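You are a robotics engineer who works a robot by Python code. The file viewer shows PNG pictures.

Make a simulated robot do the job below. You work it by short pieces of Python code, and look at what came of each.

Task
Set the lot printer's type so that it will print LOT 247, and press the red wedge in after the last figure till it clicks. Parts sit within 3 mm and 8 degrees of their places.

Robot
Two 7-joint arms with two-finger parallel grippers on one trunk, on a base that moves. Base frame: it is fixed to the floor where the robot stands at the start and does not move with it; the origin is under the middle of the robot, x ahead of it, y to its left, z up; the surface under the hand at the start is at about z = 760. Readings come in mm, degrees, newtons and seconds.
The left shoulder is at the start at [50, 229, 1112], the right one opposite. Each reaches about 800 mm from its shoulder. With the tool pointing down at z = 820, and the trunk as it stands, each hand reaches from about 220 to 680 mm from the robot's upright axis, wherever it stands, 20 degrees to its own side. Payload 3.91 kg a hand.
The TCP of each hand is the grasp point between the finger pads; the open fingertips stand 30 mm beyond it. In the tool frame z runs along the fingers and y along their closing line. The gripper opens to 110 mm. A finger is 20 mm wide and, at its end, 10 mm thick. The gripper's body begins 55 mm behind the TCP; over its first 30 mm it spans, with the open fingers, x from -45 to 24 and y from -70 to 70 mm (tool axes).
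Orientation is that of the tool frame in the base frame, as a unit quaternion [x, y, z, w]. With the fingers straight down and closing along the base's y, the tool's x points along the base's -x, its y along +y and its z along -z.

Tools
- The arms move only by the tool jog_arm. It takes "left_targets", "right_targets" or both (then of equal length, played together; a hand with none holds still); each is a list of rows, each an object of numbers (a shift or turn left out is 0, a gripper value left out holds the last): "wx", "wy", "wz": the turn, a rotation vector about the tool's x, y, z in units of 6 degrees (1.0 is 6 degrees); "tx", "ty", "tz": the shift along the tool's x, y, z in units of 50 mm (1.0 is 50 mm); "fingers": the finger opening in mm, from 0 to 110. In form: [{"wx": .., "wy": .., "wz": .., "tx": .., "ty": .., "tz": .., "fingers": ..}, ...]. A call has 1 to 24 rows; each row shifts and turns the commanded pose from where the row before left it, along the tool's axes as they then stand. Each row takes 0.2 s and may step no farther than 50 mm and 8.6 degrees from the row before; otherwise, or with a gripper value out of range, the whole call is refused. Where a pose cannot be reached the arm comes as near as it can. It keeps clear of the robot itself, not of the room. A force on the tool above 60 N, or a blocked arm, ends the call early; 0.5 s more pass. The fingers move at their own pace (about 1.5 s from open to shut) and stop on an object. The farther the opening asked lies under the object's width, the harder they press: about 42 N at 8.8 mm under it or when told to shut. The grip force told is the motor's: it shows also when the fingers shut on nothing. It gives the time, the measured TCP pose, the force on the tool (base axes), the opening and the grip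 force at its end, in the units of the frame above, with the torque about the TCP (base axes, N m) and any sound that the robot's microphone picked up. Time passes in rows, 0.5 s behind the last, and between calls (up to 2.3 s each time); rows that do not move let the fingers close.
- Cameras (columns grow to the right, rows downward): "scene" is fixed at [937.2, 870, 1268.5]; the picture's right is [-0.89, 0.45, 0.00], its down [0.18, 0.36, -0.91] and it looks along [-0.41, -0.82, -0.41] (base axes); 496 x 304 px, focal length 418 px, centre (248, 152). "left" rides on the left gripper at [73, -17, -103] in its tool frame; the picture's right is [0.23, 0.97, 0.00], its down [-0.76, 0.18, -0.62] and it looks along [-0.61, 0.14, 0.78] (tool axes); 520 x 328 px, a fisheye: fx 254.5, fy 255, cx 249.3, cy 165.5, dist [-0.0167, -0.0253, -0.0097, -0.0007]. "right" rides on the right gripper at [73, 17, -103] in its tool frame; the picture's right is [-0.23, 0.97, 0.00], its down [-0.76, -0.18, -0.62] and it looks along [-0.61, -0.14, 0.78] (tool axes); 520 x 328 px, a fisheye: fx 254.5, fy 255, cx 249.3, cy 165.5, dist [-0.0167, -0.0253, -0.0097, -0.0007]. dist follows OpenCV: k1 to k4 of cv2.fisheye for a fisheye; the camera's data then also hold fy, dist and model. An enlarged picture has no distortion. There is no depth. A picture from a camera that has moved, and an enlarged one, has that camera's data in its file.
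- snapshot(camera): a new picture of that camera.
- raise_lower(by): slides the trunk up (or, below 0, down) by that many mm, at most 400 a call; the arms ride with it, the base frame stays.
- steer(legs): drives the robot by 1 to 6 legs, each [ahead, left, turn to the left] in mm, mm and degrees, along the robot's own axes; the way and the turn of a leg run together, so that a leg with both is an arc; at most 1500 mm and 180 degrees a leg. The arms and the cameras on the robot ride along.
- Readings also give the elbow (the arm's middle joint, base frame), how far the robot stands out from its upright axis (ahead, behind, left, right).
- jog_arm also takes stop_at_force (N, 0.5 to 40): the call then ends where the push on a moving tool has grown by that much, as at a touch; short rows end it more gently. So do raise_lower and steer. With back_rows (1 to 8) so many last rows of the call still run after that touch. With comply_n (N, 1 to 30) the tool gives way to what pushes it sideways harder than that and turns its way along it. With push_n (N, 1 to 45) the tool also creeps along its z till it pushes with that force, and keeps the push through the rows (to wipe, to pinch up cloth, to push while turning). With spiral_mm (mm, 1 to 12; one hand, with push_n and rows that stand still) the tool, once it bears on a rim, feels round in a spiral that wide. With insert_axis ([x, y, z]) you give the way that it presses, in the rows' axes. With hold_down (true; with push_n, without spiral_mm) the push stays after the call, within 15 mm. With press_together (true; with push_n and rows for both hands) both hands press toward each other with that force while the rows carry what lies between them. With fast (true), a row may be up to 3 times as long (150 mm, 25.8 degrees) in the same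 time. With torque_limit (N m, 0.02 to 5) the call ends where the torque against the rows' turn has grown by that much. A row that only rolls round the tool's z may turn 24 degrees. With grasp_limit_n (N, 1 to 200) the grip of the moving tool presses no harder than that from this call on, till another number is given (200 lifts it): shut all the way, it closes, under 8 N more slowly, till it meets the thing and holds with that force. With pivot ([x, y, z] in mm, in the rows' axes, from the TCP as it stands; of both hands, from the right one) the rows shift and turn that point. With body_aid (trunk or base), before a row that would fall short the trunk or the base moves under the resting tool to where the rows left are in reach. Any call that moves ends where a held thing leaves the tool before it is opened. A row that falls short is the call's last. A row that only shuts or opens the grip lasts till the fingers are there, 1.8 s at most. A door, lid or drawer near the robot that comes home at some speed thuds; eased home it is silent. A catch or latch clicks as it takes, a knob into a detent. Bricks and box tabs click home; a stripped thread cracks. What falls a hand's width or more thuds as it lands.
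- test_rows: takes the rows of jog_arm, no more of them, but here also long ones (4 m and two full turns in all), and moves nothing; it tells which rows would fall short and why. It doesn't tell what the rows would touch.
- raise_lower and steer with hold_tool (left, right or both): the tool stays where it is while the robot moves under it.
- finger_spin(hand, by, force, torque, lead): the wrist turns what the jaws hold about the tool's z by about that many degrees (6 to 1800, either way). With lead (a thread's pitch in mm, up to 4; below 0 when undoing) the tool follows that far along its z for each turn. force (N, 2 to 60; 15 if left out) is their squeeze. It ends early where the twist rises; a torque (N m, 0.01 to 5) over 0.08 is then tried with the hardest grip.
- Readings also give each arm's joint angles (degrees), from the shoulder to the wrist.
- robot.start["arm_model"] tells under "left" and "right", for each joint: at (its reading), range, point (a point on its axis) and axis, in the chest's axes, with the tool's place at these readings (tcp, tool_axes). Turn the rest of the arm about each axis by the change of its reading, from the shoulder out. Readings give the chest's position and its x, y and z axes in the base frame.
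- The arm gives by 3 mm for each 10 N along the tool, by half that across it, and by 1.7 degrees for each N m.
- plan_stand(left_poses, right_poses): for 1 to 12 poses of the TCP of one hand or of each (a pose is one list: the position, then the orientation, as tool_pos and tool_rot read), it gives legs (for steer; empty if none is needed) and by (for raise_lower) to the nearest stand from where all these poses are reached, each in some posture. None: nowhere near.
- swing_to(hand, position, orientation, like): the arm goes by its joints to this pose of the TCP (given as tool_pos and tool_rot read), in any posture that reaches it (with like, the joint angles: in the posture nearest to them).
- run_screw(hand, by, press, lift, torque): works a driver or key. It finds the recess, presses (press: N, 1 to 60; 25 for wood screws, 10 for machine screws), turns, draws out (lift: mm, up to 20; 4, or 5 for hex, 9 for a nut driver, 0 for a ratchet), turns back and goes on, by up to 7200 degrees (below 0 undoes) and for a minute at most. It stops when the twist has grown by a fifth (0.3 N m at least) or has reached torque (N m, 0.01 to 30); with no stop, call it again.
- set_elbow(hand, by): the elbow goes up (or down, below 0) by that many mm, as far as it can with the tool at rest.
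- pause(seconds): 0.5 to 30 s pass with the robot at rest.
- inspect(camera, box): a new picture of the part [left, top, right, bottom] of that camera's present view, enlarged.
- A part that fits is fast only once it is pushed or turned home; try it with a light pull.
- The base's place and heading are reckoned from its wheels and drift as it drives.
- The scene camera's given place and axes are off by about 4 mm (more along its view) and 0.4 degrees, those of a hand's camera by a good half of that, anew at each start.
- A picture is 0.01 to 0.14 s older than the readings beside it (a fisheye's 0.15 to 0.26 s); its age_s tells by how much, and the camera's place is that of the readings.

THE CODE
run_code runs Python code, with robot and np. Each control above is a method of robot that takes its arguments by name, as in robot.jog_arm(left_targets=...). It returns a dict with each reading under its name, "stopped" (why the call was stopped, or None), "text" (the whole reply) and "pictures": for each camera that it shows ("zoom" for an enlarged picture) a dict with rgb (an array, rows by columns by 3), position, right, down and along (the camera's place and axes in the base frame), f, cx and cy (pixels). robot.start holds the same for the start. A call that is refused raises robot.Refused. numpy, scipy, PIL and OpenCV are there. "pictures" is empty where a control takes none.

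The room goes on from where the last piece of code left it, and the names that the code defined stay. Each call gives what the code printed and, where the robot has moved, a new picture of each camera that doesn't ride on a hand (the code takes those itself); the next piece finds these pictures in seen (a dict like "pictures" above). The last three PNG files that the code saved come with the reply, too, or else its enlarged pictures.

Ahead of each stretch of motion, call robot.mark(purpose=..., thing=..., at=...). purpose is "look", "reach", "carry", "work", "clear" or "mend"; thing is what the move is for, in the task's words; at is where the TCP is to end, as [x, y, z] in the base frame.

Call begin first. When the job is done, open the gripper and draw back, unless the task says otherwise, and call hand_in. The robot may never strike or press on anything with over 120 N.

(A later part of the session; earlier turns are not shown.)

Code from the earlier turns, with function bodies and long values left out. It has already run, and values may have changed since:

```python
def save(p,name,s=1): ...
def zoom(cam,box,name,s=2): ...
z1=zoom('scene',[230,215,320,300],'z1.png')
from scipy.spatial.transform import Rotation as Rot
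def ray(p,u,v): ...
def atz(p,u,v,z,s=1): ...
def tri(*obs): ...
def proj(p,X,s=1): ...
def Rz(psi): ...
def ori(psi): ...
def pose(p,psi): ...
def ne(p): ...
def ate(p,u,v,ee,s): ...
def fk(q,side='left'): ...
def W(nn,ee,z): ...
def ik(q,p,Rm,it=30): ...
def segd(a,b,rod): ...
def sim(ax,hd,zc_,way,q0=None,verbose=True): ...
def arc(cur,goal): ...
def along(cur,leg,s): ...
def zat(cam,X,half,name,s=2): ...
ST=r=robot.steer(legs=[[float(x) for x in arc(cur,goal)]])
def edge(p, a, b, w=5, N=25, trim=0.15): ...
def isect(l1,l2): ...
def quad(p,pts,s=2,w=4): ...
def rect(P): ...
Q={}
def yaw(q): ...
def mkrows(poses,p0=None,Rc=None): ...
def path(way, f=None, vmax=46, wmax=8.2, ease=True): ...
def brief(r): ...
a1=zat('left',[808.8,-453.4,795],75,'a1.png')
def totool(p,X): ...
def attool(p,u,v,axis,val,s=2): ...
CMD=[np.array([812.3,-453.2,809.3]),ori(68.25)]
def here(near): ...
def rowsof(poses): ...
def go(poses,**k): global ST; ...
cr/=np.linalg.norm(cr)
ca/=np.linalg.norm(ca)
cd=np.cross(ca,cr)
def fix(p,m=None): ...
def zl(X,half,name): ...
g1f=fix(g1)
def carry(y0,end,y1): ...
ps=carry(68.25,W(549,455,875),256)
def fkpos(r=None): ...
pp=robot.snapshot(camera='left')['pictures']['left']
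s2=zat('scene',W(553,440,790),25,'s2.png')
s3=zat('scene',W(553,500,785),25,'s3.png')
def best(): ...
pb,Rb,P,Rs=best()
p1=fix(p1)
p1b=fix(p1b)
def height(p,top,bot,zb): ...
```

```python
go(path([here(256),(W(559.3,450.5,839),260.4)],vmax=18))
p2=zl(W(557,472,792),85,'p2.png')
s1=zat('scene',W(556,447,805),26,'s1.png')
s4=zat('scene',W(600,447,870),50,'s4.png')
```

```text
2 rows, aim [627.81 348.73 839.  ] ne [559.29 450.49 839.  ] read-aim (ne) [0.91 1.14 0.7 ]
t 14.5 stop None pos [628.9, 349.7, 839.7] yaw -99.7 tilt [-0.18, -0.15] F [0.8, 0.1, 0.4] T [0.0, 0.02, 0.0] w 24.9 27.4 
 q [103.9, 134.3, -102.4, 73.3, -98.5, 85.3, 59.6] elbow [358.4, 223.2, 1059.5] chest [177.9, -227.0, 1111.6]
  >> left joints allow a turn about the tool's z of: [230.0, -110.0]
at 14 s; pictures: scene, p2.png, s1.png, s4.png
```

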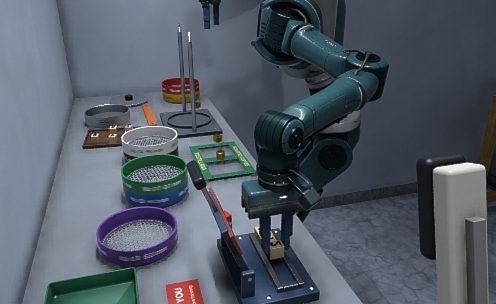

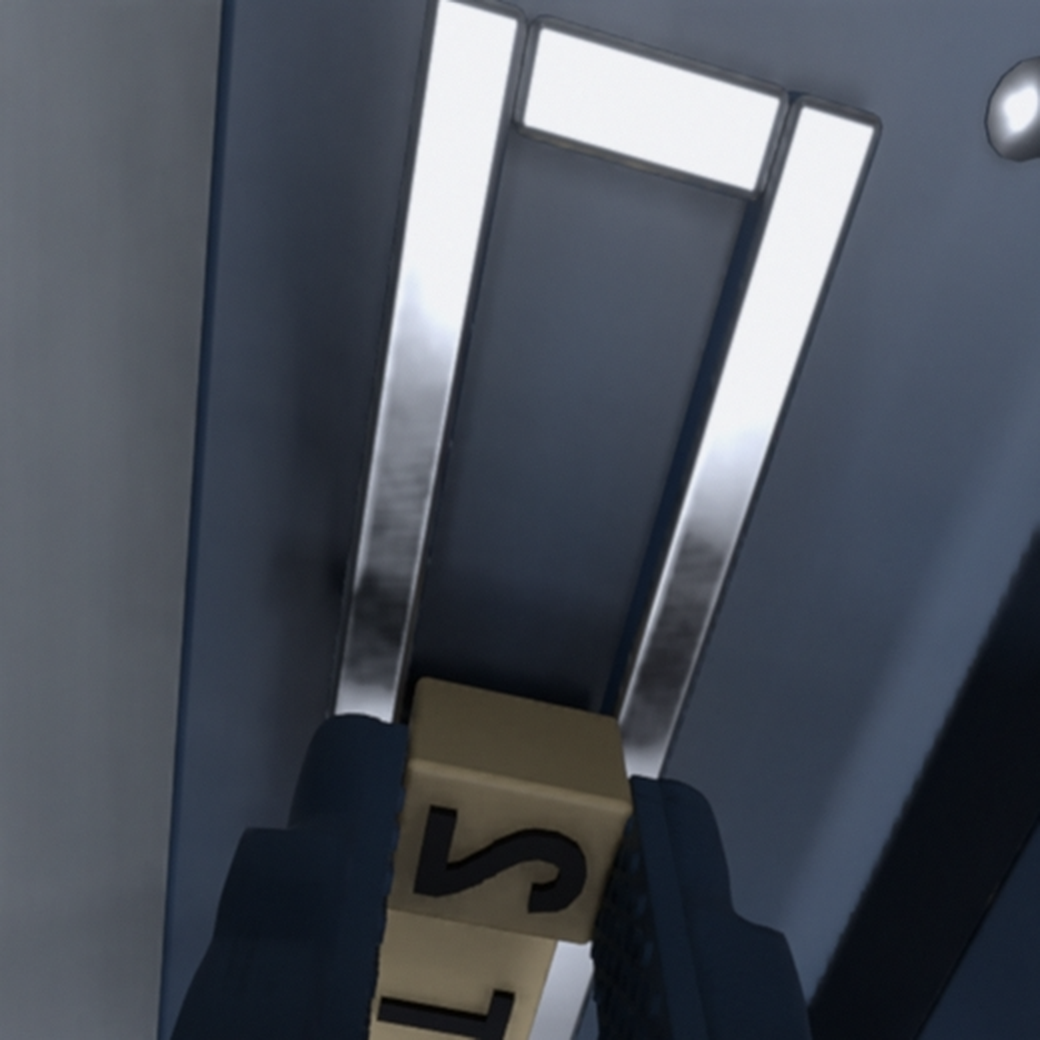

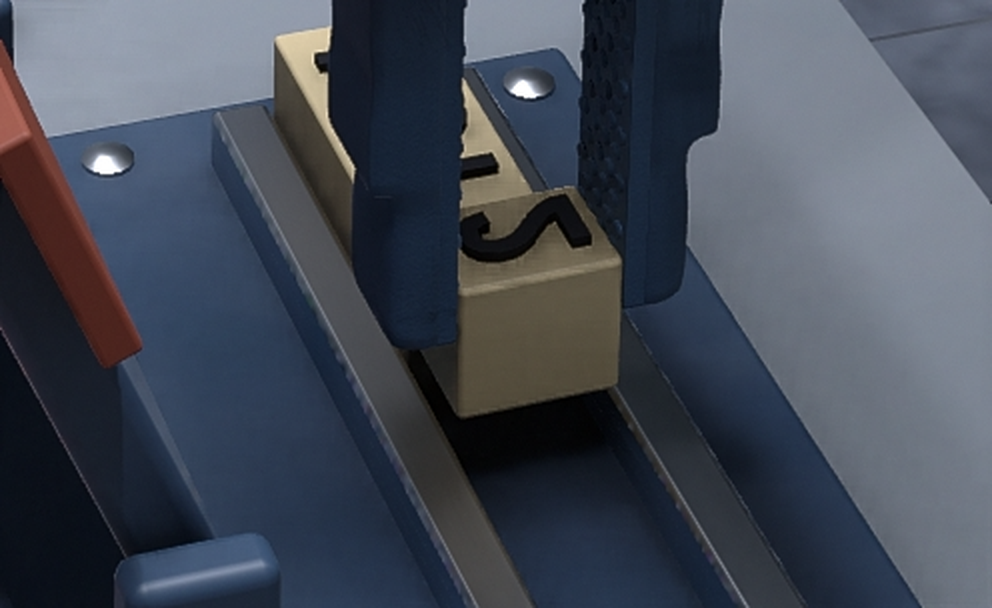

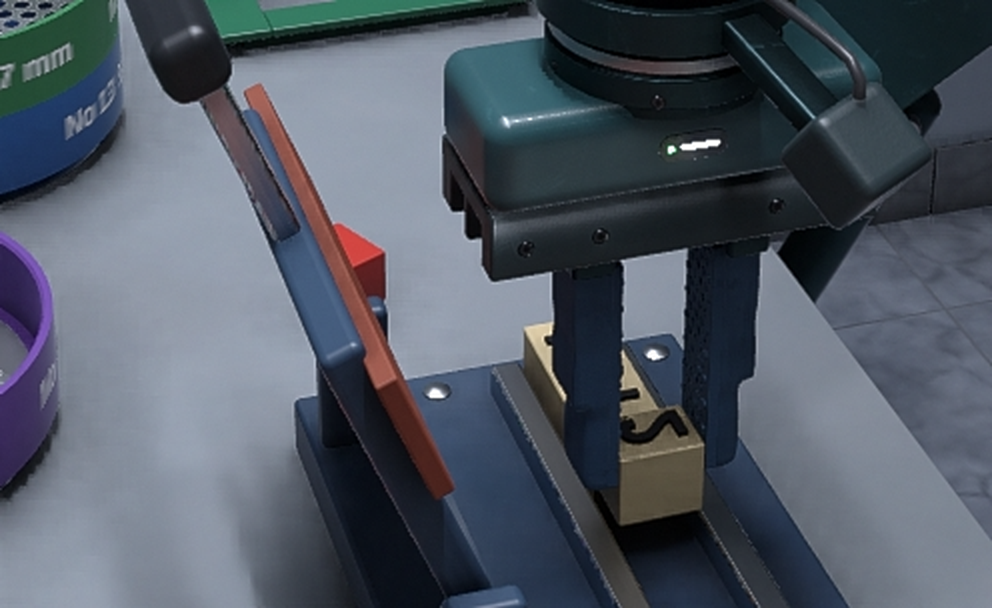

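```python
def chan(p,zr=789.5,n0=557.3,eb=522.2,e0=None,w=5):
    # bright faces of end bar and rails, found from their expected places
    pts=[proj(p,W(n0+a,eb+b,zr)) for a,b in [(-12.35,3.9),(12.35,3.9),(12.35,-3.9),(-12.35,-3.9)]]
    q=quad(p,pts,s=1,w=w+3);q=quad(p,q,s=1,w=2);B=np.array([ne(atz(p,*c,zr)) for c in q]);c=B.mean(0)
    print('bar centre',c,'size %.2f x %.2f'%((B[1,0]+B[2,0]-B[0,0]-B[3,0])/2,(B[0,1]+B[1,1]-B[2,1]-B[3,1])/2),'ang %.2f'%np.degrees(np.arctan2(B[1,1]+B[2,1]-B[0,1]-B[3,1],B[1,0]+B[2,0]-B[0,0]-B[3,0])))
    e0=e0 or ne(p['tp'])[1]+14;out=[]
    for a in (-22.5,-14.7,14.7,22.5):
        l=edge(p,proj(p,W(c[0]+a,c[1]-2,zr)),proj(p,W(c[0]+a,e0,zr)),w=3,trim=0.02)
        A=ne(atz(p,*l[0],zr));Bq=ne(atz(p,*(l[0]+l[1]*30),zr));sl=(Bq[0]-A[0])/(Bq[1]-A[1]);out.append([A[0]+sl*(x-A[1]) for x in (c[1],e0)])
    out=np.array(out);print('rails',out.T,'centre',out.mean(0),'spacing',(out[2]+out[3]-out[0]-out[1])/2)
    return q
q2=chan(p2);q1=chan(p1)
print([ne(tri((p1,*a,1),(p2,*b,1))[0]) for a,b in zip(q1,q2)])
print('blk bottom hand',[ne(atz(p2,u,v,793.7,2)) for u,v in [(416,675),(617,718)]],'top',[ne(atz(p2,u,v,817.7,2)) for u,v in [(406,755),(634,802)]])
for zb in (791,793): print('blk bottom scene',[ne(atz(s1,u,v,zb,2)) for u,v in [(458,419),(617,385)]],[ne(atz(s1,u,v,zb+23.6,2)) for u,v in [(459,294),(623,261)]])
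print(best()[2])
```

```text
bar centre [556.95 521.53 789.5 ] size 26.64 x 7.78 ang 0.25
rails [[533.87 541.68 570.87 578.86]
 [534.02 541.59 571.47 578.97]] centre [556.32 556.51] spacing [37.09 37.42]
bar centre [557.28 522.25 789.5 ] size 24.77 x 7.95 ang 0.07
rails [[534.79 542.56 571.96 579.82]
 [534.99 542.64 572.09 579.78]] centre [557.28 557.38] spacing [37.22 37.12]
[array([544.16, 525.8 , 793.41]), array([572.32, 525.82, 776.21]), array([571.09, 517.68, 783.25]), array([543.97, 518.58, 802.61])]
blk bottom hand [array([543.67, 460.56, 793.7 ]), array([569.72, 460.87, 793.7 ])] top [array([543.99, 461.51, 817.7 ]), array([569.9 , 461.78, 817.7 ])]
blk bottom scene [array([564.45, 454.45, 791.  ]), array([538.37, 453.85, 791.  ])] [array([564.97, 454.83, 814.6 ]), array([538.5, 454.4, 814.6])]
blk bottom scene [array([565.33, 456.81, 793.  ]), array([539.36, 456.21, 793.  ])] [array([565.9, 457.3, 816.6]), array([539.54, 456.88, 816.6 ])]
[[630.61 347.57 840.1 ]
 [628.9  349.7  839.7 ]
 [629.06 348.18 839.72]]
at 14 s; pictures: none, as the robot has not moved
```

```python
def rel(steps,f=None):
    p=CMD[0].copy();out=[]
    for s in steps: p=p+W(*s);out.append((p.copy(),CMD[1],f))
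    return out
go(rel([(-0.25,-1.6,-3.5),(0,-0.4,-2.5),(0,-0.4,-2.5),(0,-0.4,-3),(0,0,-2),(0,0,-1.2),(0,0,-1),(0,0,-1),(0,0,-1)]),stop_at_force=4)
print(best()[2])
p3=zl(W(557,476,792),92,'p3.png')
s1=zat('scene',W(556,447,800),26,'s1.png')
```

```text
9 rows, aim [627.09 346.01 821.3 ] ne [559.04 447.69 821.3 ] read-aim (ne) [0.92 0.04 1.5 ]
t 16.5 stop None pos [628.0, 345.9, 822.8] yaw -99.8 tilt [-0.01, -0.16] F [0.1, 1.0, 1.0] T [0.03, -0.01, 0.0] w 24.9 27.0 
 q [105.0, 134.6, -105.1, 73.3, -98.8, 83.1, 59.9] elbow [357.2, 222.6, 1051.6] chest [177.9, -227.1, 1111.6]
  >> left joints allow a turn about the tool's z of: [230.0, -110.0]
[[629.1  345.61 824.68]
 [628.   345.9  822.8 ]
 [627.93 346.06 824.06]]
at 17 s; pictures: scene, p3.png, s1.png
```

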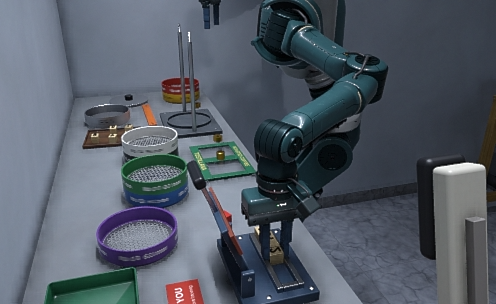

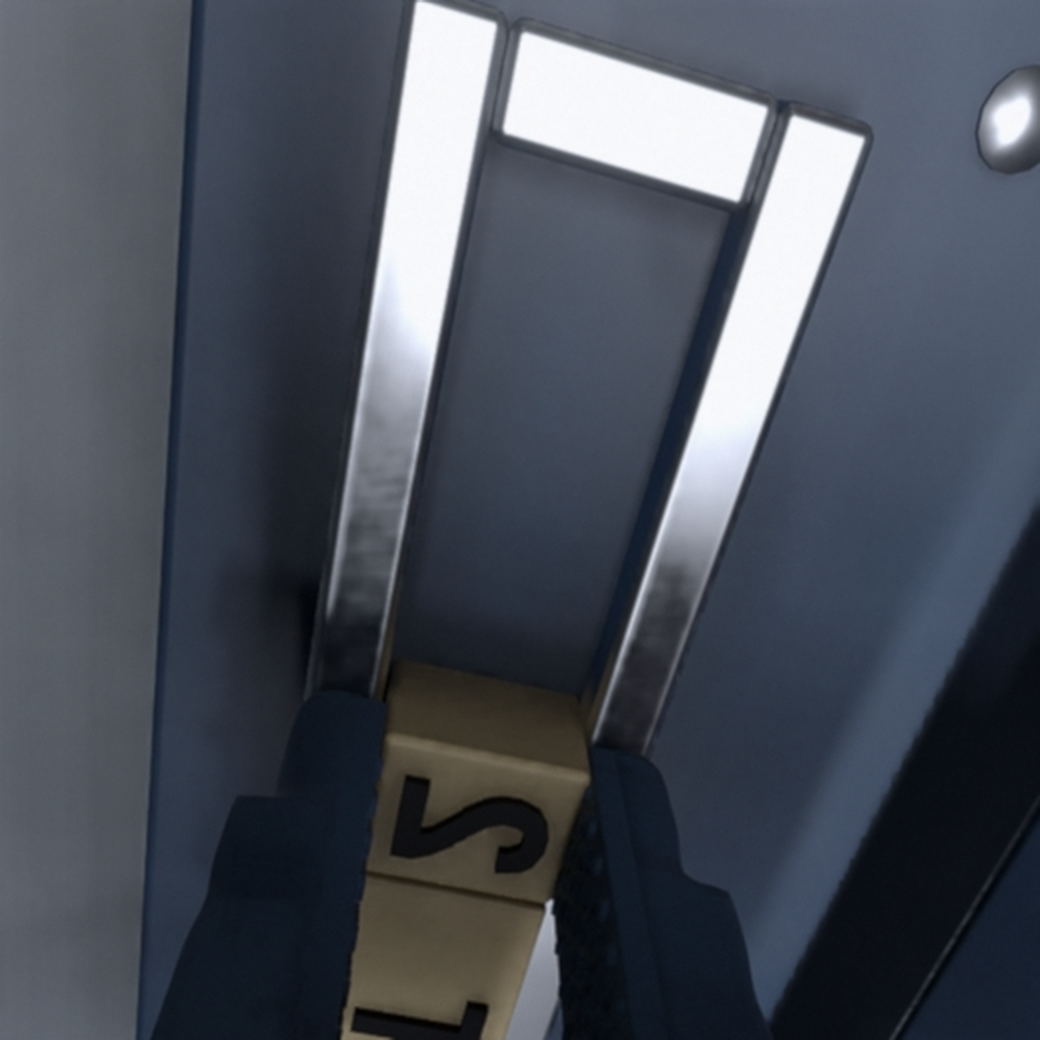

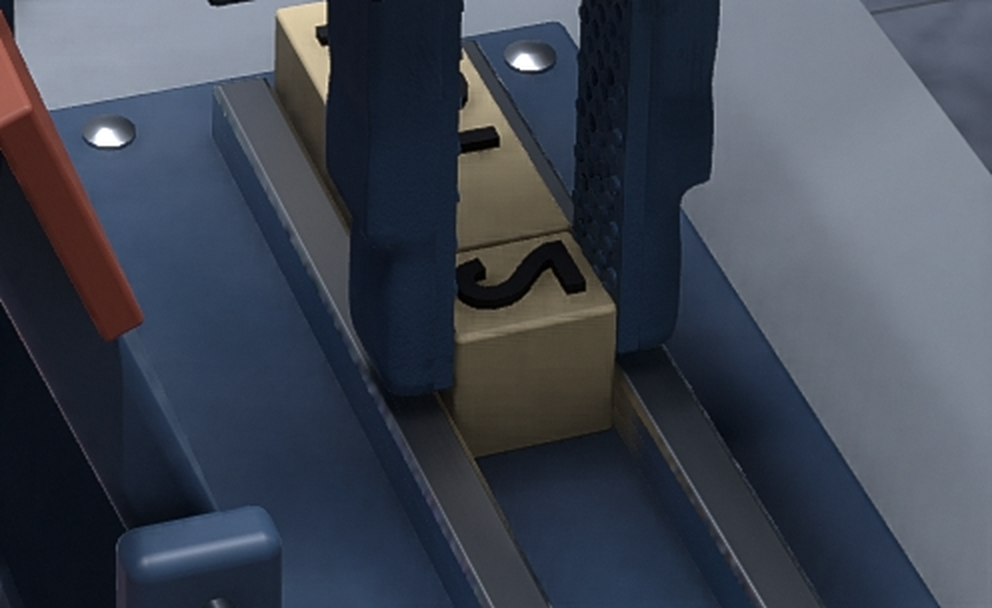

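```python
print('front top',[ne(atz(s1,u,v,802,2)) for u,v in [(456,340),(615,307)]],'bottom',[ne(atz(s1,u,v,778,2)) for u,v in [(478,457),(610,429)]],'joint',[ne(atz(s1,u,v,802,2)) for u,v in [(460,250),(571,229)]])
q3=chan(p3,zr=786.5,n0=556.5,eb=521.5)
print('blk bottom hand',[ne(atz(p3,u,v,776.3,2)) for u,v in [(395,659),(575,697)]],'top',[ne(atz(p3,u,v,800,2)) for u,v in [(384,730),(590,772)]])
Z2=CMD[0].copy()
def back(y0,end,y1,f):
    p0=CMD[0].copy();lift=p0+[0,0,28];a=ne(p0);b=ne(end)
    pts=[lift,W(a[0]+8,a[1]-60,900),W(595,290,925),W(690,60,935),W(b[0]-30,b[1]+70,905),end]
    d=np.r_[0,np.cumsum(np.linalg.norm(np.diff(pts,axis=0),axis=1))]
    return [(lift,CMD[1],None)]+path([(p,y0+(y1-y0)*s/d[-1]) for p,s in zip(pts,d)],f=f,vmax=46,wmax=8.4)
B4=np.array([773.4+2.6,-391.0-0.3,788]);Y4=156.1
ps=[(CMD[0].copy(),CMD[1],38)]+back(260.4,np.r_[B4[:2],848],Y4,44)
print(len(ps));print(np.array([ne(p[0]) for p in ps]))
print(robot.test_rows(left_targets=rowsof(ps))['text'])
```

```text
front top [array([565.69, 455.78, 802.  ]), array([539.87, 455.29, 802.  ])] bottom [array([561.14, 454.57, 778.  ]), array([539.39, 454.24, 778.  ])] joint [array([557.73, 435.21, 802.  ]), array([539.39, 435.21, 802.  ])]
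bar centre [556.29 521.16 786.5 ] size 24.64 x 7.87 ang 0.08
rails [[533.93 541.63 570.99 578.74]
 [534.14 541.7  571.07 578.76]] centre [556.32 556.42] spacing [37.09 36.99]
blk bottom hand [array([543.82, 457.56, 776.3 ]), array([569.32, 457.93, 776.3 ])] top [array([543.83, 458.63, 800.  ]), array([569.44, 458.95, 800.  ])]
21
[[ 559.04  447.69  821.3 ]
 [ 559.04  447.69  849.3 ]
 [ 560.34  431.44  867.43]
 [ 565.36  397.4   895.14]
 [ 574.07  357.12  911.25]
 [ 586.62  315.89  921.54]
 [ 600.28  274.    926.27]
 [ 615.49  232.46  929.2 ]
 [ 632.17  191.45  931.56]
 [ 649.76  150.79  933.32]
 [ 667.78  110.3   934.47]
 [ 685.74   69.76  934.98]
 [ 703.57   29.17  934.5 ]
 [ 721.87  -11.15  932.4 ]
 [ 740.44  -51.25  928.78]
 [ 759.07  -91.15  923.64]
 [ 777.51 -130.9   916.89]
 [ 795.5  -170.5   908.3 ]
 [ 811.93 -208.03  892.37]
 [ 825.13 -238.92  863.52]
 [ 831.27 -253.51  848.  ]]
every row is in reach
at 17 s; pictures: scene
```

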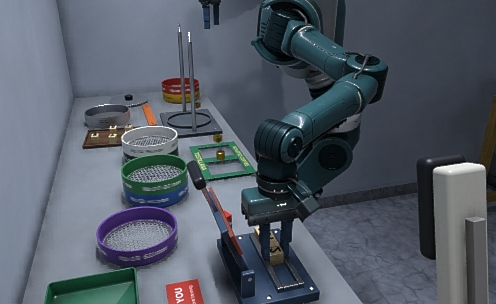

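```python
robot.mark(purpose='clear',thing='type figure 2',at=[float(x) for x in ps[1][0]])
go(ps[:2])
c1=zl(W(557,470,795),85,'c1.png')
robot.mark(purpose='reach',thing='type figure 4',at=[float(B4[0]),float(B4[1]),809])
go(ps[2:])
pb,Rb,P,Rs=best();print(P,[np.round(np.degrees((x*CMD[1].inv()).as_rotvec()),2).tolist() for x in Rs]);CMD[0]=pb
a2=zl(B4+[0,0,5],75,'a2.png')
s1=zat('scene',W(556,455,795),30,'s1.png')
```

```text
2 rows, aim [627.09 346.01 849.3 ] ne [559.04 447.69 849.3 ] read-aim (ne) [1.77 0.39 2.3 ]
t 17.6 stop None pos [628.9, 346.1, 851.6] yaw -99.8 tilt [-0.16, 0.01] F [0.6, -0.6, -0.5] T [0.02, 0.03, 0.02] w 38.0 0.0 
 q [103.5, 134.8, -100.3, 74.7, -98.9, 87.1, 60.2] elbow [353.9, 227.9, 1063.6] chest [178.2, -227.5, 1112.5]
  >> left joints allow a turn about the tool's z of: [230.0, -110.0]
19 rows, aim [ 776.  -391.3  848. ] ne [ 831.27 -253.51  848.  ] read-aim (ne) [ 2.06 -0.76  1.8 ]
t 22.0 stop None pos [777.9, -392.4, 849.8] yaw -203.8 tilt [0.02, 0.11] F [0.1, 0.1, -0.5] T [-0.04, -0.01, 0.01] w 44.0 0.0 
 q [87.2, 35.7, -98.9, 68.9, -88.3, 79.4, 48.6] elbow [666.1, -118.2, 1091.9] chest [178.3, -226.6, 1109.5]
  >> left joints allow a turn about the tool's z of: [220.0, -120.0]
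[[ 778.31 -393.08  850.33]
 [ 777.9  -392.4   849.8 ]
 [ 778.06 -392.15  848.74]] [[-0.01, 0.02, 0.06], [0.11, -0.02, 0.13], [0.04, 0.04, 0.27]]
at 22 s; pictures: scene, c1.png, a2.png, s1.png
```

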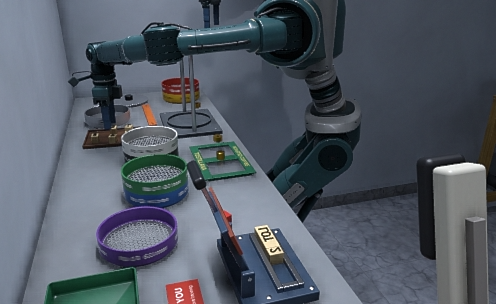

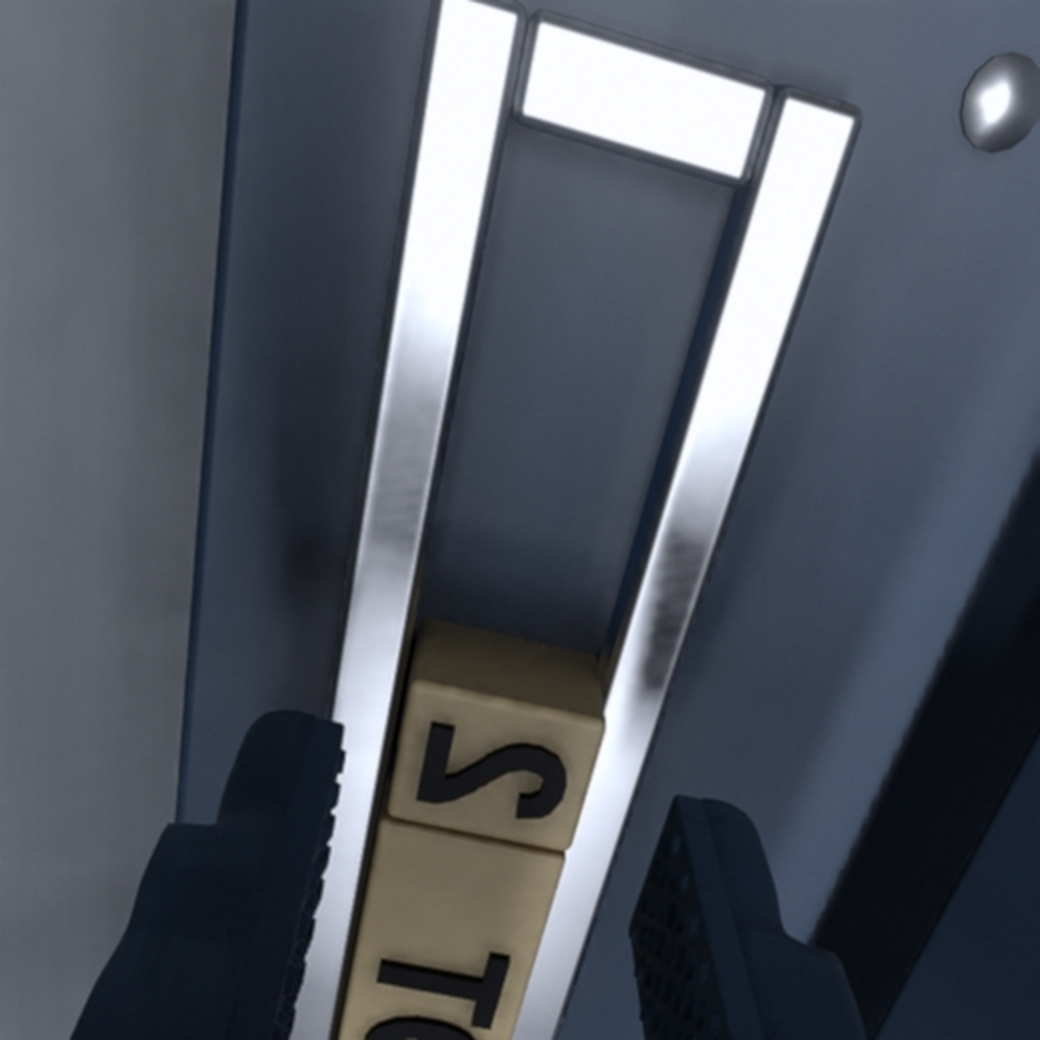

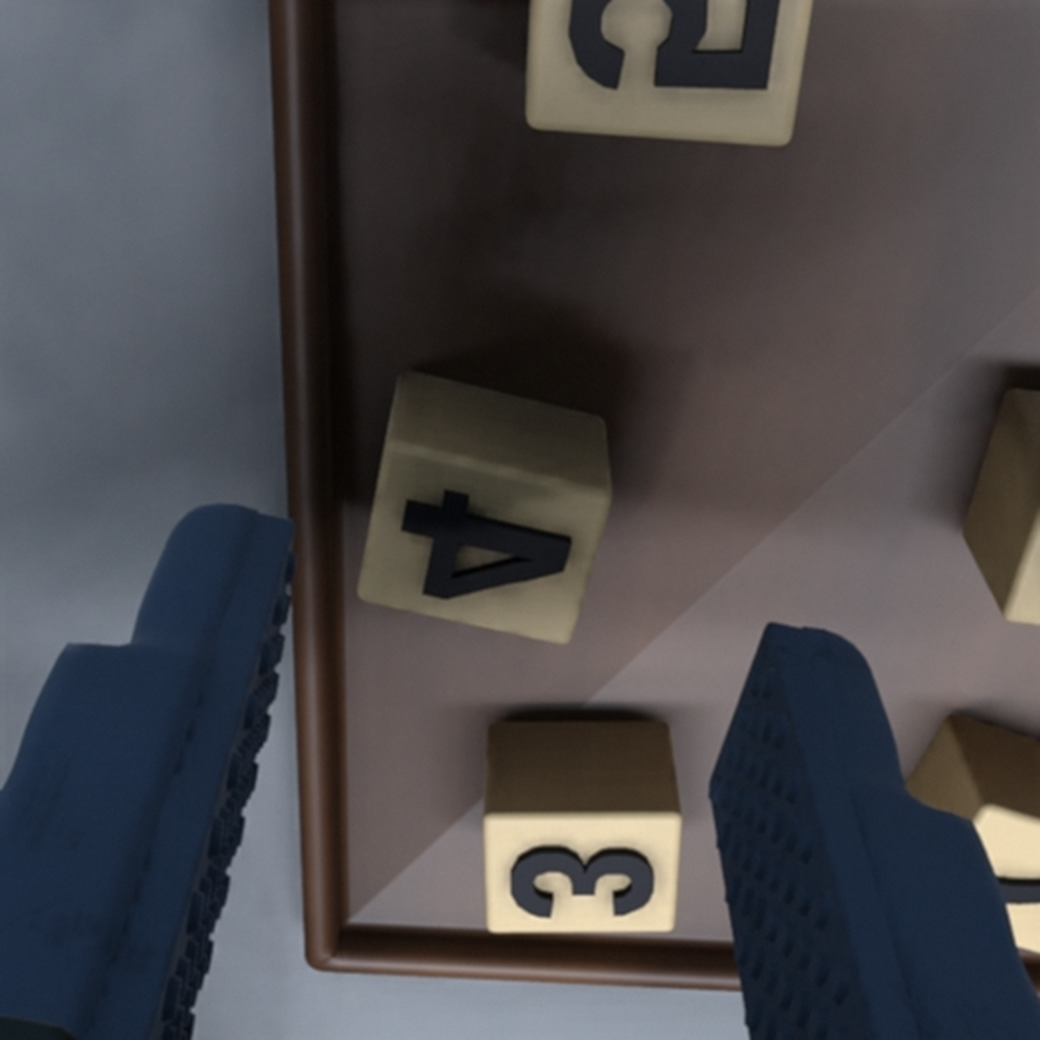

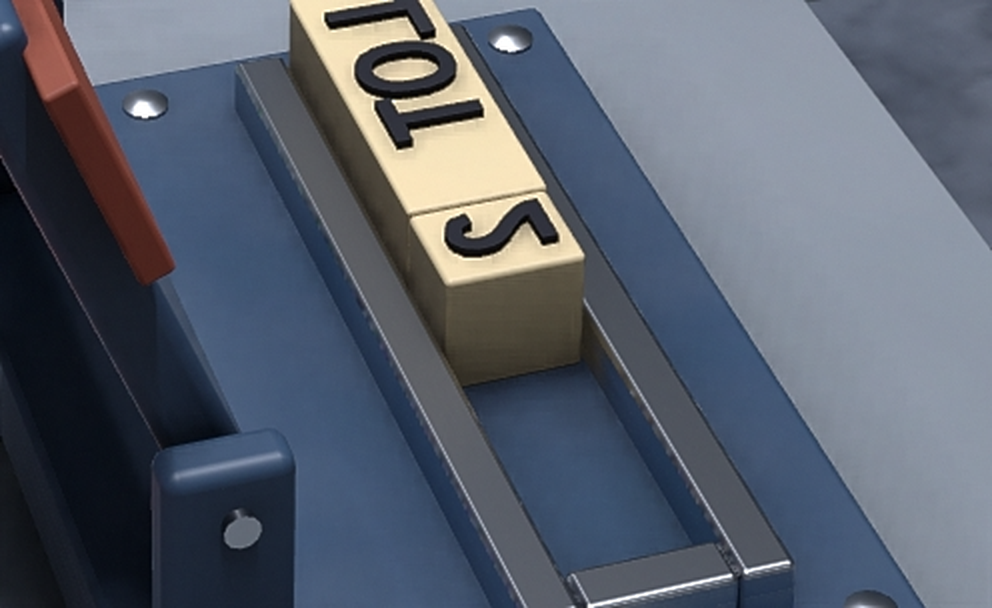

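```python
Q['a2','4']=quad(a2,[(386,438),(612,487),(570,646),(357,597)],w=3)
for z in (60,62,64): print(z,rect([attool(a2,*c,2,z,1) for c in Q['a2','4']]), '| manual',rect([attool(a2,*c,2,z,2) for c in [(386,438),(612,487),(570,646),(357,597)]]))
a1f=fix(a1)
print('2 was',rect([attool(a1f,*c,2,62,1) for c in Q['a1','2']]))
print(CMD[0])
```

```text
60 c [-1.97 -5.86 60.  ]  a 25.5@90.5  b 19.8@-179.4 | manual c [-1.87 -5.64 60.  ]  a 25.5@90.4  b 19.9@179.8
62 c [-2.89 -5.72 62.  ]  a 25.8@90.5  b 20.0@-179.4 | manual c [-2.79 -5.5  62.  ]  a 25.9@90.4  b 20.1@179.8
64 c [-3.81 -5.58 64.  ]  a 26.1@90.5  b 20.3@-179.4 | manual c [-3.71 -5.36 64.  ]  a 26.2@90.4  b 20.4@179.8
2 was c [-1.78 -5.33 62.  ]  a 25.9@89.5  b 19.9@179.6
[ 778.09 -392.54  849.62]
at 22 s; pictures: none, as the robot has not moved
```

```python
G=CMD[0]+CMD[1].apply([-2.7,-3.6,40.3]);y=155.3
go(path([here(156),(G,y)],f=44,vmax=22)+[(G,ori(y),44),(G,ori(y),19)])
g2=zl(G+[0,0,-22],60,'g2.png')
def held(p,z=21.3,c=(1,-2)):
    R=Rot.from_quat(p['tq']);pts=[proj(p,p['tp']+R.apply([c[0]+a,c[1]+b,z])) for a,b in [(10,-12.8),(10,12.8),(-10,12.5),(-10,-12.5)]]
    q=quad(p,pts,s=1,w=8);print(q*2);print(rect([attool(p,*c,2,z,1) for c in q]));return q
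held(g2);held(g1f);print(best()[2])
```

```text
4 rows, aim [ 777.08 -388.16  809.32] ne [ 831.8  -250.23  809.32] read-aim (ne) [-1.12 -0.44  0.88]
t 23.8 stop None pos [775.9, -388.4, 810.2] yaw -204.8 tilt [-0.22, 0.05] F [-0.1, -0.1, -0.1] T [0.01, -0.02, 0.0] w 24.8 25.3 
 q [83.3, 35.5, -99.7, 67.9, -89.9, 75.5, 47.0] elbow [667.9, -118.8, 1075.1] chest [178.4, -226.7, 1109.5]
  >> left joints allow a turn about the tool's z of: [210.0, -120.0]
[[321.44 406.13]
 [701.68 450.3 ]
 [623.88 691.08]
 [290.14 629.93]]
c [ 1.   -2.23 21.3 ]  a 25.2@86.6  b 19.0@178.7
[[304.91 370.26]
 [664.19 443.33]
 [610.43 686.07]
 [264.79 622.56]]
c [ 0.98 -1.98 21.3 ]  a 25.1@89.4  b 20.1@176.7
[[ 776.28 -387.6   810.06]
 [ 775.9  -388.4   810.2 ]
 [ 776.61 -386.83  809.58]]
at 24 s; pictures: scene, g2.png
```

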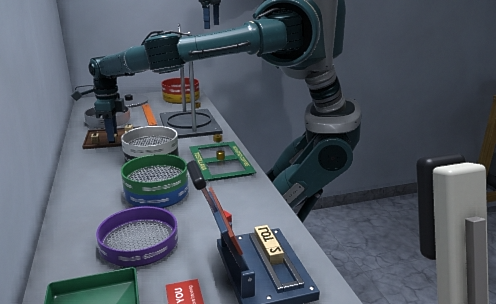

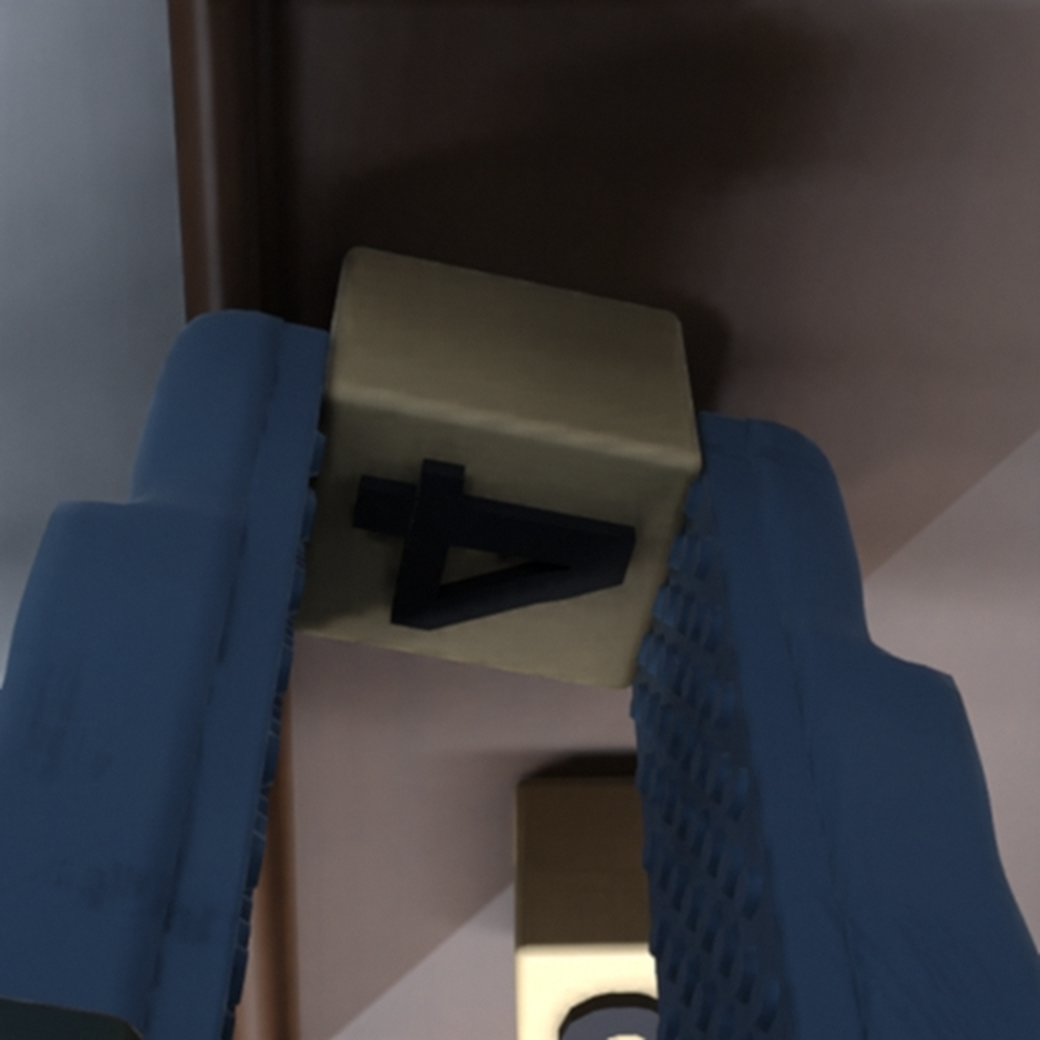

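```python
Z2=Z2+np.array([2.09,-1.24,1.62])
def carry(y0,end,y1):
    p0=CMD[0].copy();lift=p0+[0,0,30];a=ne(p0);b=ne(end)
    pts=[lift,W(a[0]-20,a[1]+50,912),W(690,60,945),W(588,320,925),W(b[0]+1,b[1]-22,884),end+W(0,1,24)]
    d=np.r_[0,np.cumsum(np.linalg.norm(np.diff(pts,axis=0),axis=1))]
    return [(lift,CMD[1],None)]+path([(p,y0+(y1-y0)*s/d[-1]) for p,s in zip(pts,d)],vmax=47,wmax=8.5)+[(end+W(0,0.7,10),ori(y1),None),(end,ori(y1),None)]
H=Z2+W(0,23.5,16)
ps=carry(155.3,H,260.4);print(len(ps),np.array([ne(p[0]) for p in ps])[[0,1,2,3,4,-6,-5,-4,-3,-2,-1]])
t=robot.test_rows(left_targets=rowsof(ps))['text'];print(t)
assert 'every row' in t
robot.mark(purpose='carry',thing='type figure 4',at=[float(x) for x in Z2+W(0,20,0)])
go(ps)
p4=zl(W(558,485,792),85,'p4.png')
s1=zat('scene',W(556,467,805),26,'s1.png')
print(best()[2])
```

```text
22 [[ 831.8  -250.23  839.32]
 [ 827.66 -239.32  861.84]
 [ 818.25 -215.83  900.25]
 [ 802.05 -177.89  918.87]
 [ 782.93 -136.97  928.12]
 [ 577.03  371.76  914.49]
 [ 568.47  414.7   900.09]
 [ 561.49  455.07  879.25]
 [ 561.31  471.32  862.92]
 [ 561.31  471.02  848.92]
 [ 561.31  470.32  838.92]]
every row is in reach
22 rows, aim [633.18 367.93 838.92] ne [561.31 470.32 838.92] read-aim (ne) [-0.7   1.27  1.18]
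t 28.7 stop None pos [632.7, 369.3, 840.1] yaw -99.7 tilt [0.0, 0.0] F [0.2, 0.9, -0.2] T [-0.01, 0.0, -0.02] w 24.8 24.9 
 q [103.6, 131.7, -102.9, 66.2, -97.0, 84.0, 55.3] elbow [370.1, 225.7, 1065.9] chest [178.8, -227.4, 1113.4]
  >> left joints allow a turn about the tool's z of: [220.0, -120.0]
[[633.8  370.12 840.7 ]
 [632.7  369.3  840.1 ]
 [633.47 369.26 840.09]]
at 29 s; pictures: scene, p4.png, s1.png
```

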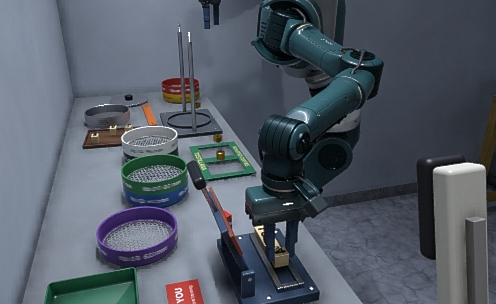

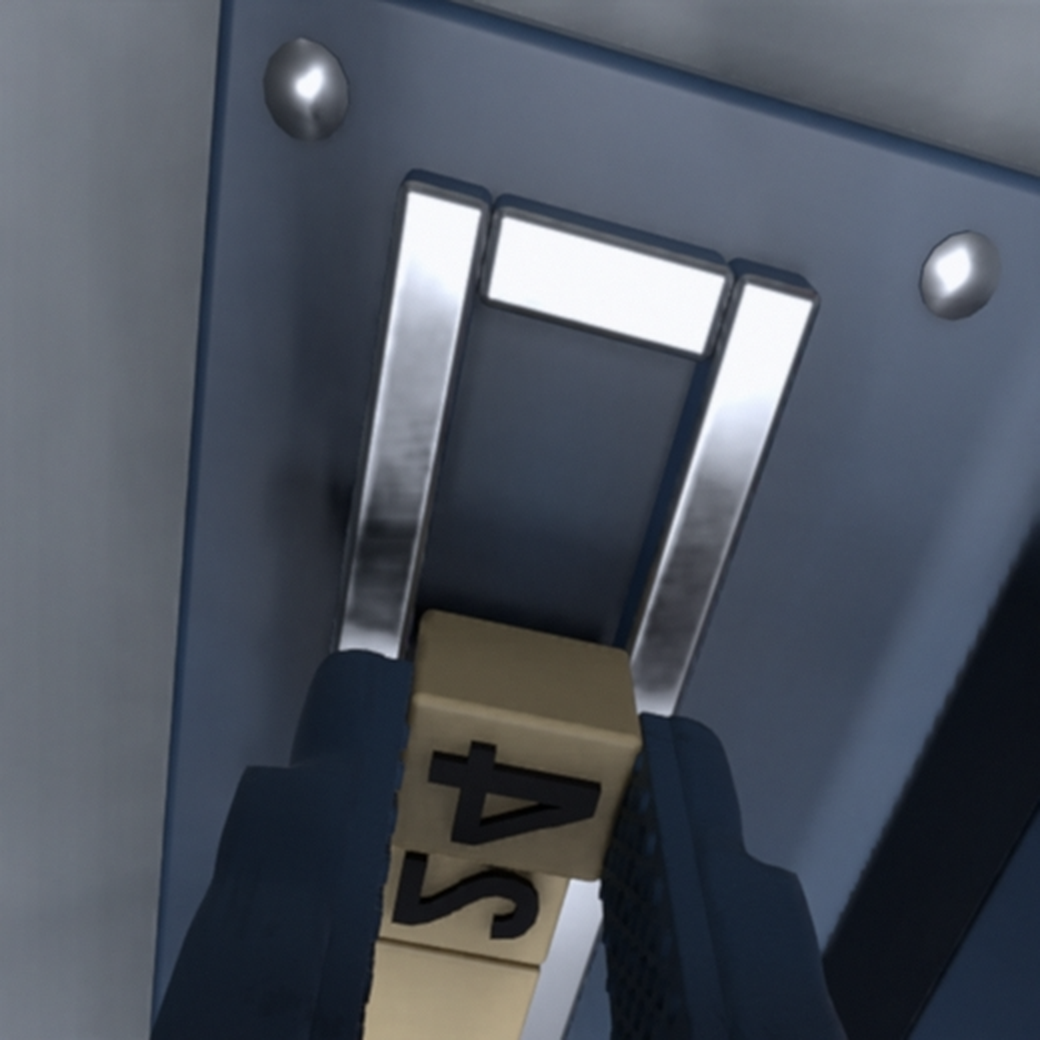

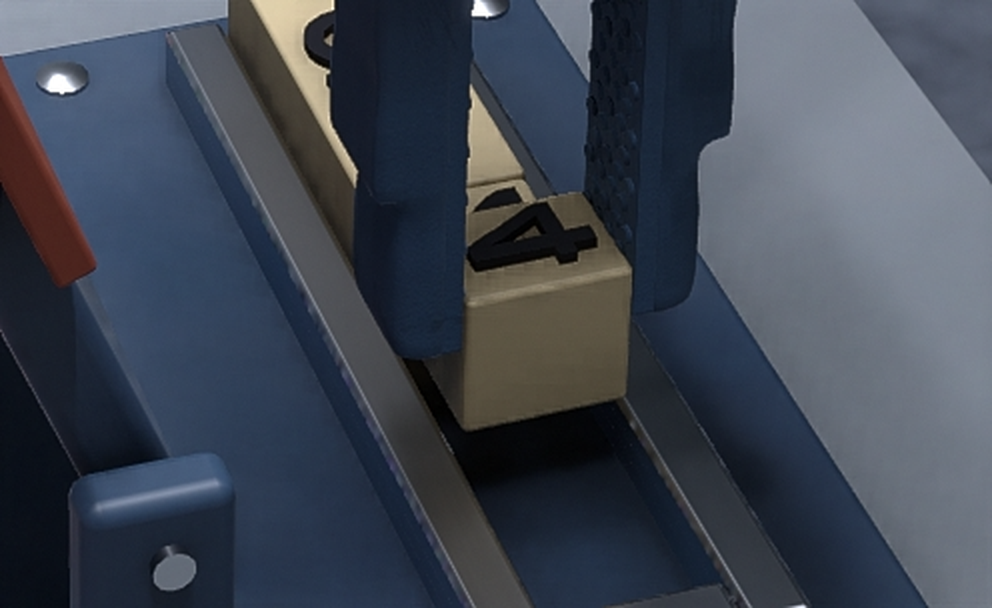

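```python
print('ref p2');chan(p2,zr=787,n0=556.5,eb=521.5)
print('blk bottom hand',[ne(atz(p2,u,v,793.7,2)) for u,v in [(416,675),(617,718)]])
print('now');chan(p4,zr=787,n0=558.5,eb=520.5)
zb=CMD[0][2]-45.3
print('blk bottom hand',[ne(atz(p4,u,v,zb,2)) for u,v in [(424,608),(628,651)]],'top',[ne(atz(p4,u,v,zb+24,2)) for u,v in [(413,691),(642,739)]])
for zb in (794,): print('blk bottom scene',[ne(atz(s1,u,v,zb,2)) for u,v in [(464,432),(626,397)]])
```

```text
ref p2
bar centre [556.01 521.49 787.  ] size 24.70 x 7.91 ang 0.24
rails [[533.59 541.31 570.73 578.49]
 [533.95 541.55 570.99 578.68]] centre [556.03 556.29] spacing [37.16 37.09]
blk bottom hand [array([543.67, 460.56, 793.7 ]), array([569.72, 460.87, 793.7 ])]
now
bar centre [558.73 518.68 787.  ] size 24.85 x 7.96 ang -0.08
rails [[536.18 543.87 573.57 581.36]
 [536.17 543.89 573.54 581.32]] centre [558.75 558.73] spacing [37.44 37.4 ]
blk bottom hand [array([546.03, 480.74, 793.62]), array([571.86, 481.14, 793.62])] top [array([546.25, 481.49, 817.62]), array([571.74, 481.67, 817.62])]
blk bottom scene [array([565.7 , 480.38, 794.  ]), array([539.97, 479.94, 794.  ])]
at 29 s; pictures: none, as the robot has not moved
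```

```python
go(rel([(-0.25,-3.2,-3.2),(0,-1.2,-2.5),(0,-0.6,-2.5),(0,-0.5,-3),(0,0,-2),(0,0,-1.5),(0,0,-1.3),(0,0,-1.2)]),stop_at_force=4)
print(best()[2])
p5=zl(W(558,488,792),85,'p5.png')
s1=zat('scene',W(556,467,800),26,'s1.png')
chan(p5,zr=787,n0=558.7,eb=518.7);
```

```text
8 rows, aim [631.99 362.55 821.72] ne [561.06 464.83 821.72] read-aim (ne) [-0.59  2.28 10.98]
t 30.0 stop stopped in row 4 (left hand): the force on the tool changed by as much as was asked; the commanded pose now lies on the row's line, as far along as the tool got pos [631.8, 364.9, 832.7] yaw -99.7 tilt [0.0, 0.0] F [0.3, 1.4, -0.4] T [0.01, 0.01, 0.02] w 24.8 25.4 
 q [103.9, 132.1, -104.2, 67.3, -97.0, 83.0, 56.1] elbow [368.6, 225.5, 1059.6] chest [178.8, -227.4, 1113.3]
  >> left joints allow a turn about the tool's z of: [220.0, -120.0]
  >> stopped in row 4 (left hand): the force on the tool changed by as much as was asked; the commanded pose now lies on the row's line, as far along as the tool got
[[632.3  365.77 832.56]
 [631.8  364.9  832.7 ]
 [633.08 364.77 832.91]]
bar centre [557.8  519.64 787.  ] size 25.45 x 7.46 ang -0.05
rails [[535.63 542.8  572.14 579.9 ]
 [535.63 542.85 571.72 579.87]] centre [557.62 557.52] spacing [36.8  36.56]
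at 30 s; pictures: scene, p5.png, s1.png
```

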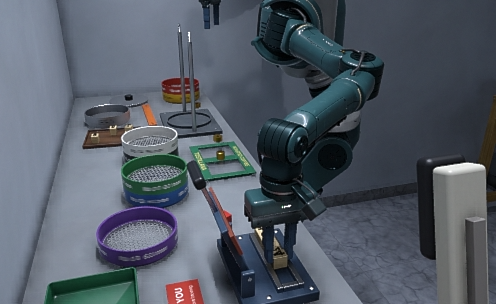

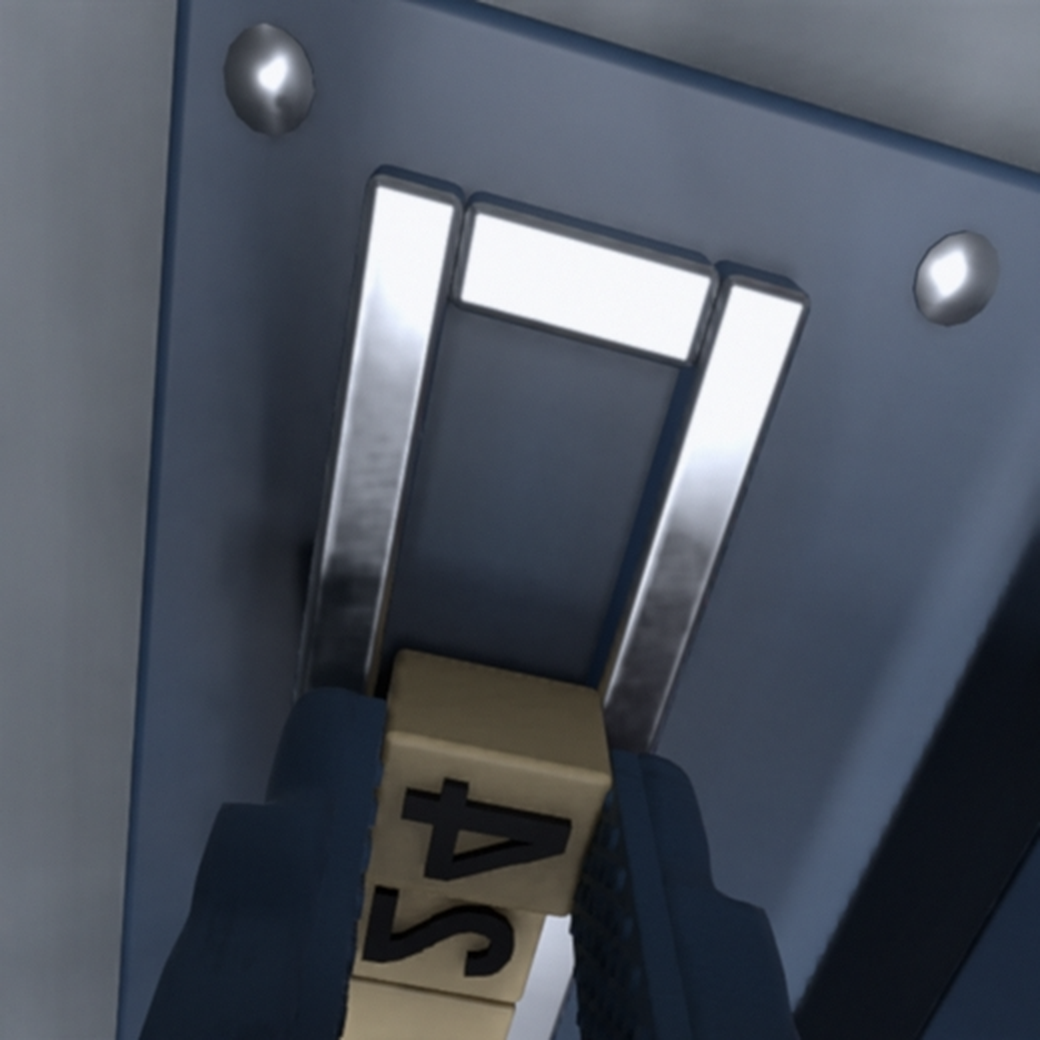

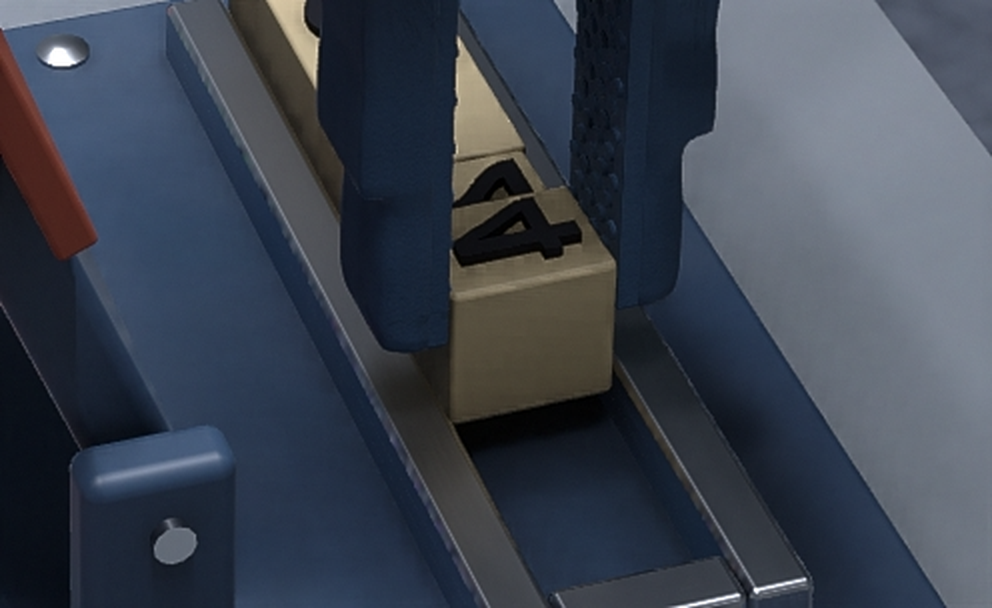

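```python
CMD[0]=W(561.06,465.6,831.3);p5['tp']=CMD[0].copy();p5=fix(p5)
chan(p5,zr=788,n0=558.7,eb=518.7)
zb=CMD[0][2]-45.3
print('blk bottom hand',[ne(atz(p5,u,v,zb,2)) for u,v in [(397,647),(600,690)]],'top',[ne(atz(p5,u,v,zb+24,2)) for u,v in [(385,728),(613,777)]])
for zb in (786.5,): print('blk bottom scene',[ne(atz(s1,u,v,zb,2)) for u,v in [(451,424),(611,389)]])
p5b=zl(W(559,477,790),36,'p5b.png')
s1b=zat('scene',W(552,475,790),14,'s1b.png')
```

```text
bar centre [558.66 519.28 788.  ] size 27.03 x 7.93 ang -0.05
rails [[535.84 543.98 572.65 580.88]
 [535.97 543.18 573.13 580.75]] centre [558.34 558.26] spacing [36.86 37.37]
blk bottom hand [array([545.71, 476.04, 786.  ]), array([571.84, 476.42, 786.  ])] top [array([545.8 , 476.84, 810.  ]), array([571.62, 476.87, 810.  ])]
blk bottom scene [array([565.78, 475.29, 786.5 ]), array([540.1 , 474.79, 786.5 ])]
at 30 s; pictures: p5b.png, s1b.png
```

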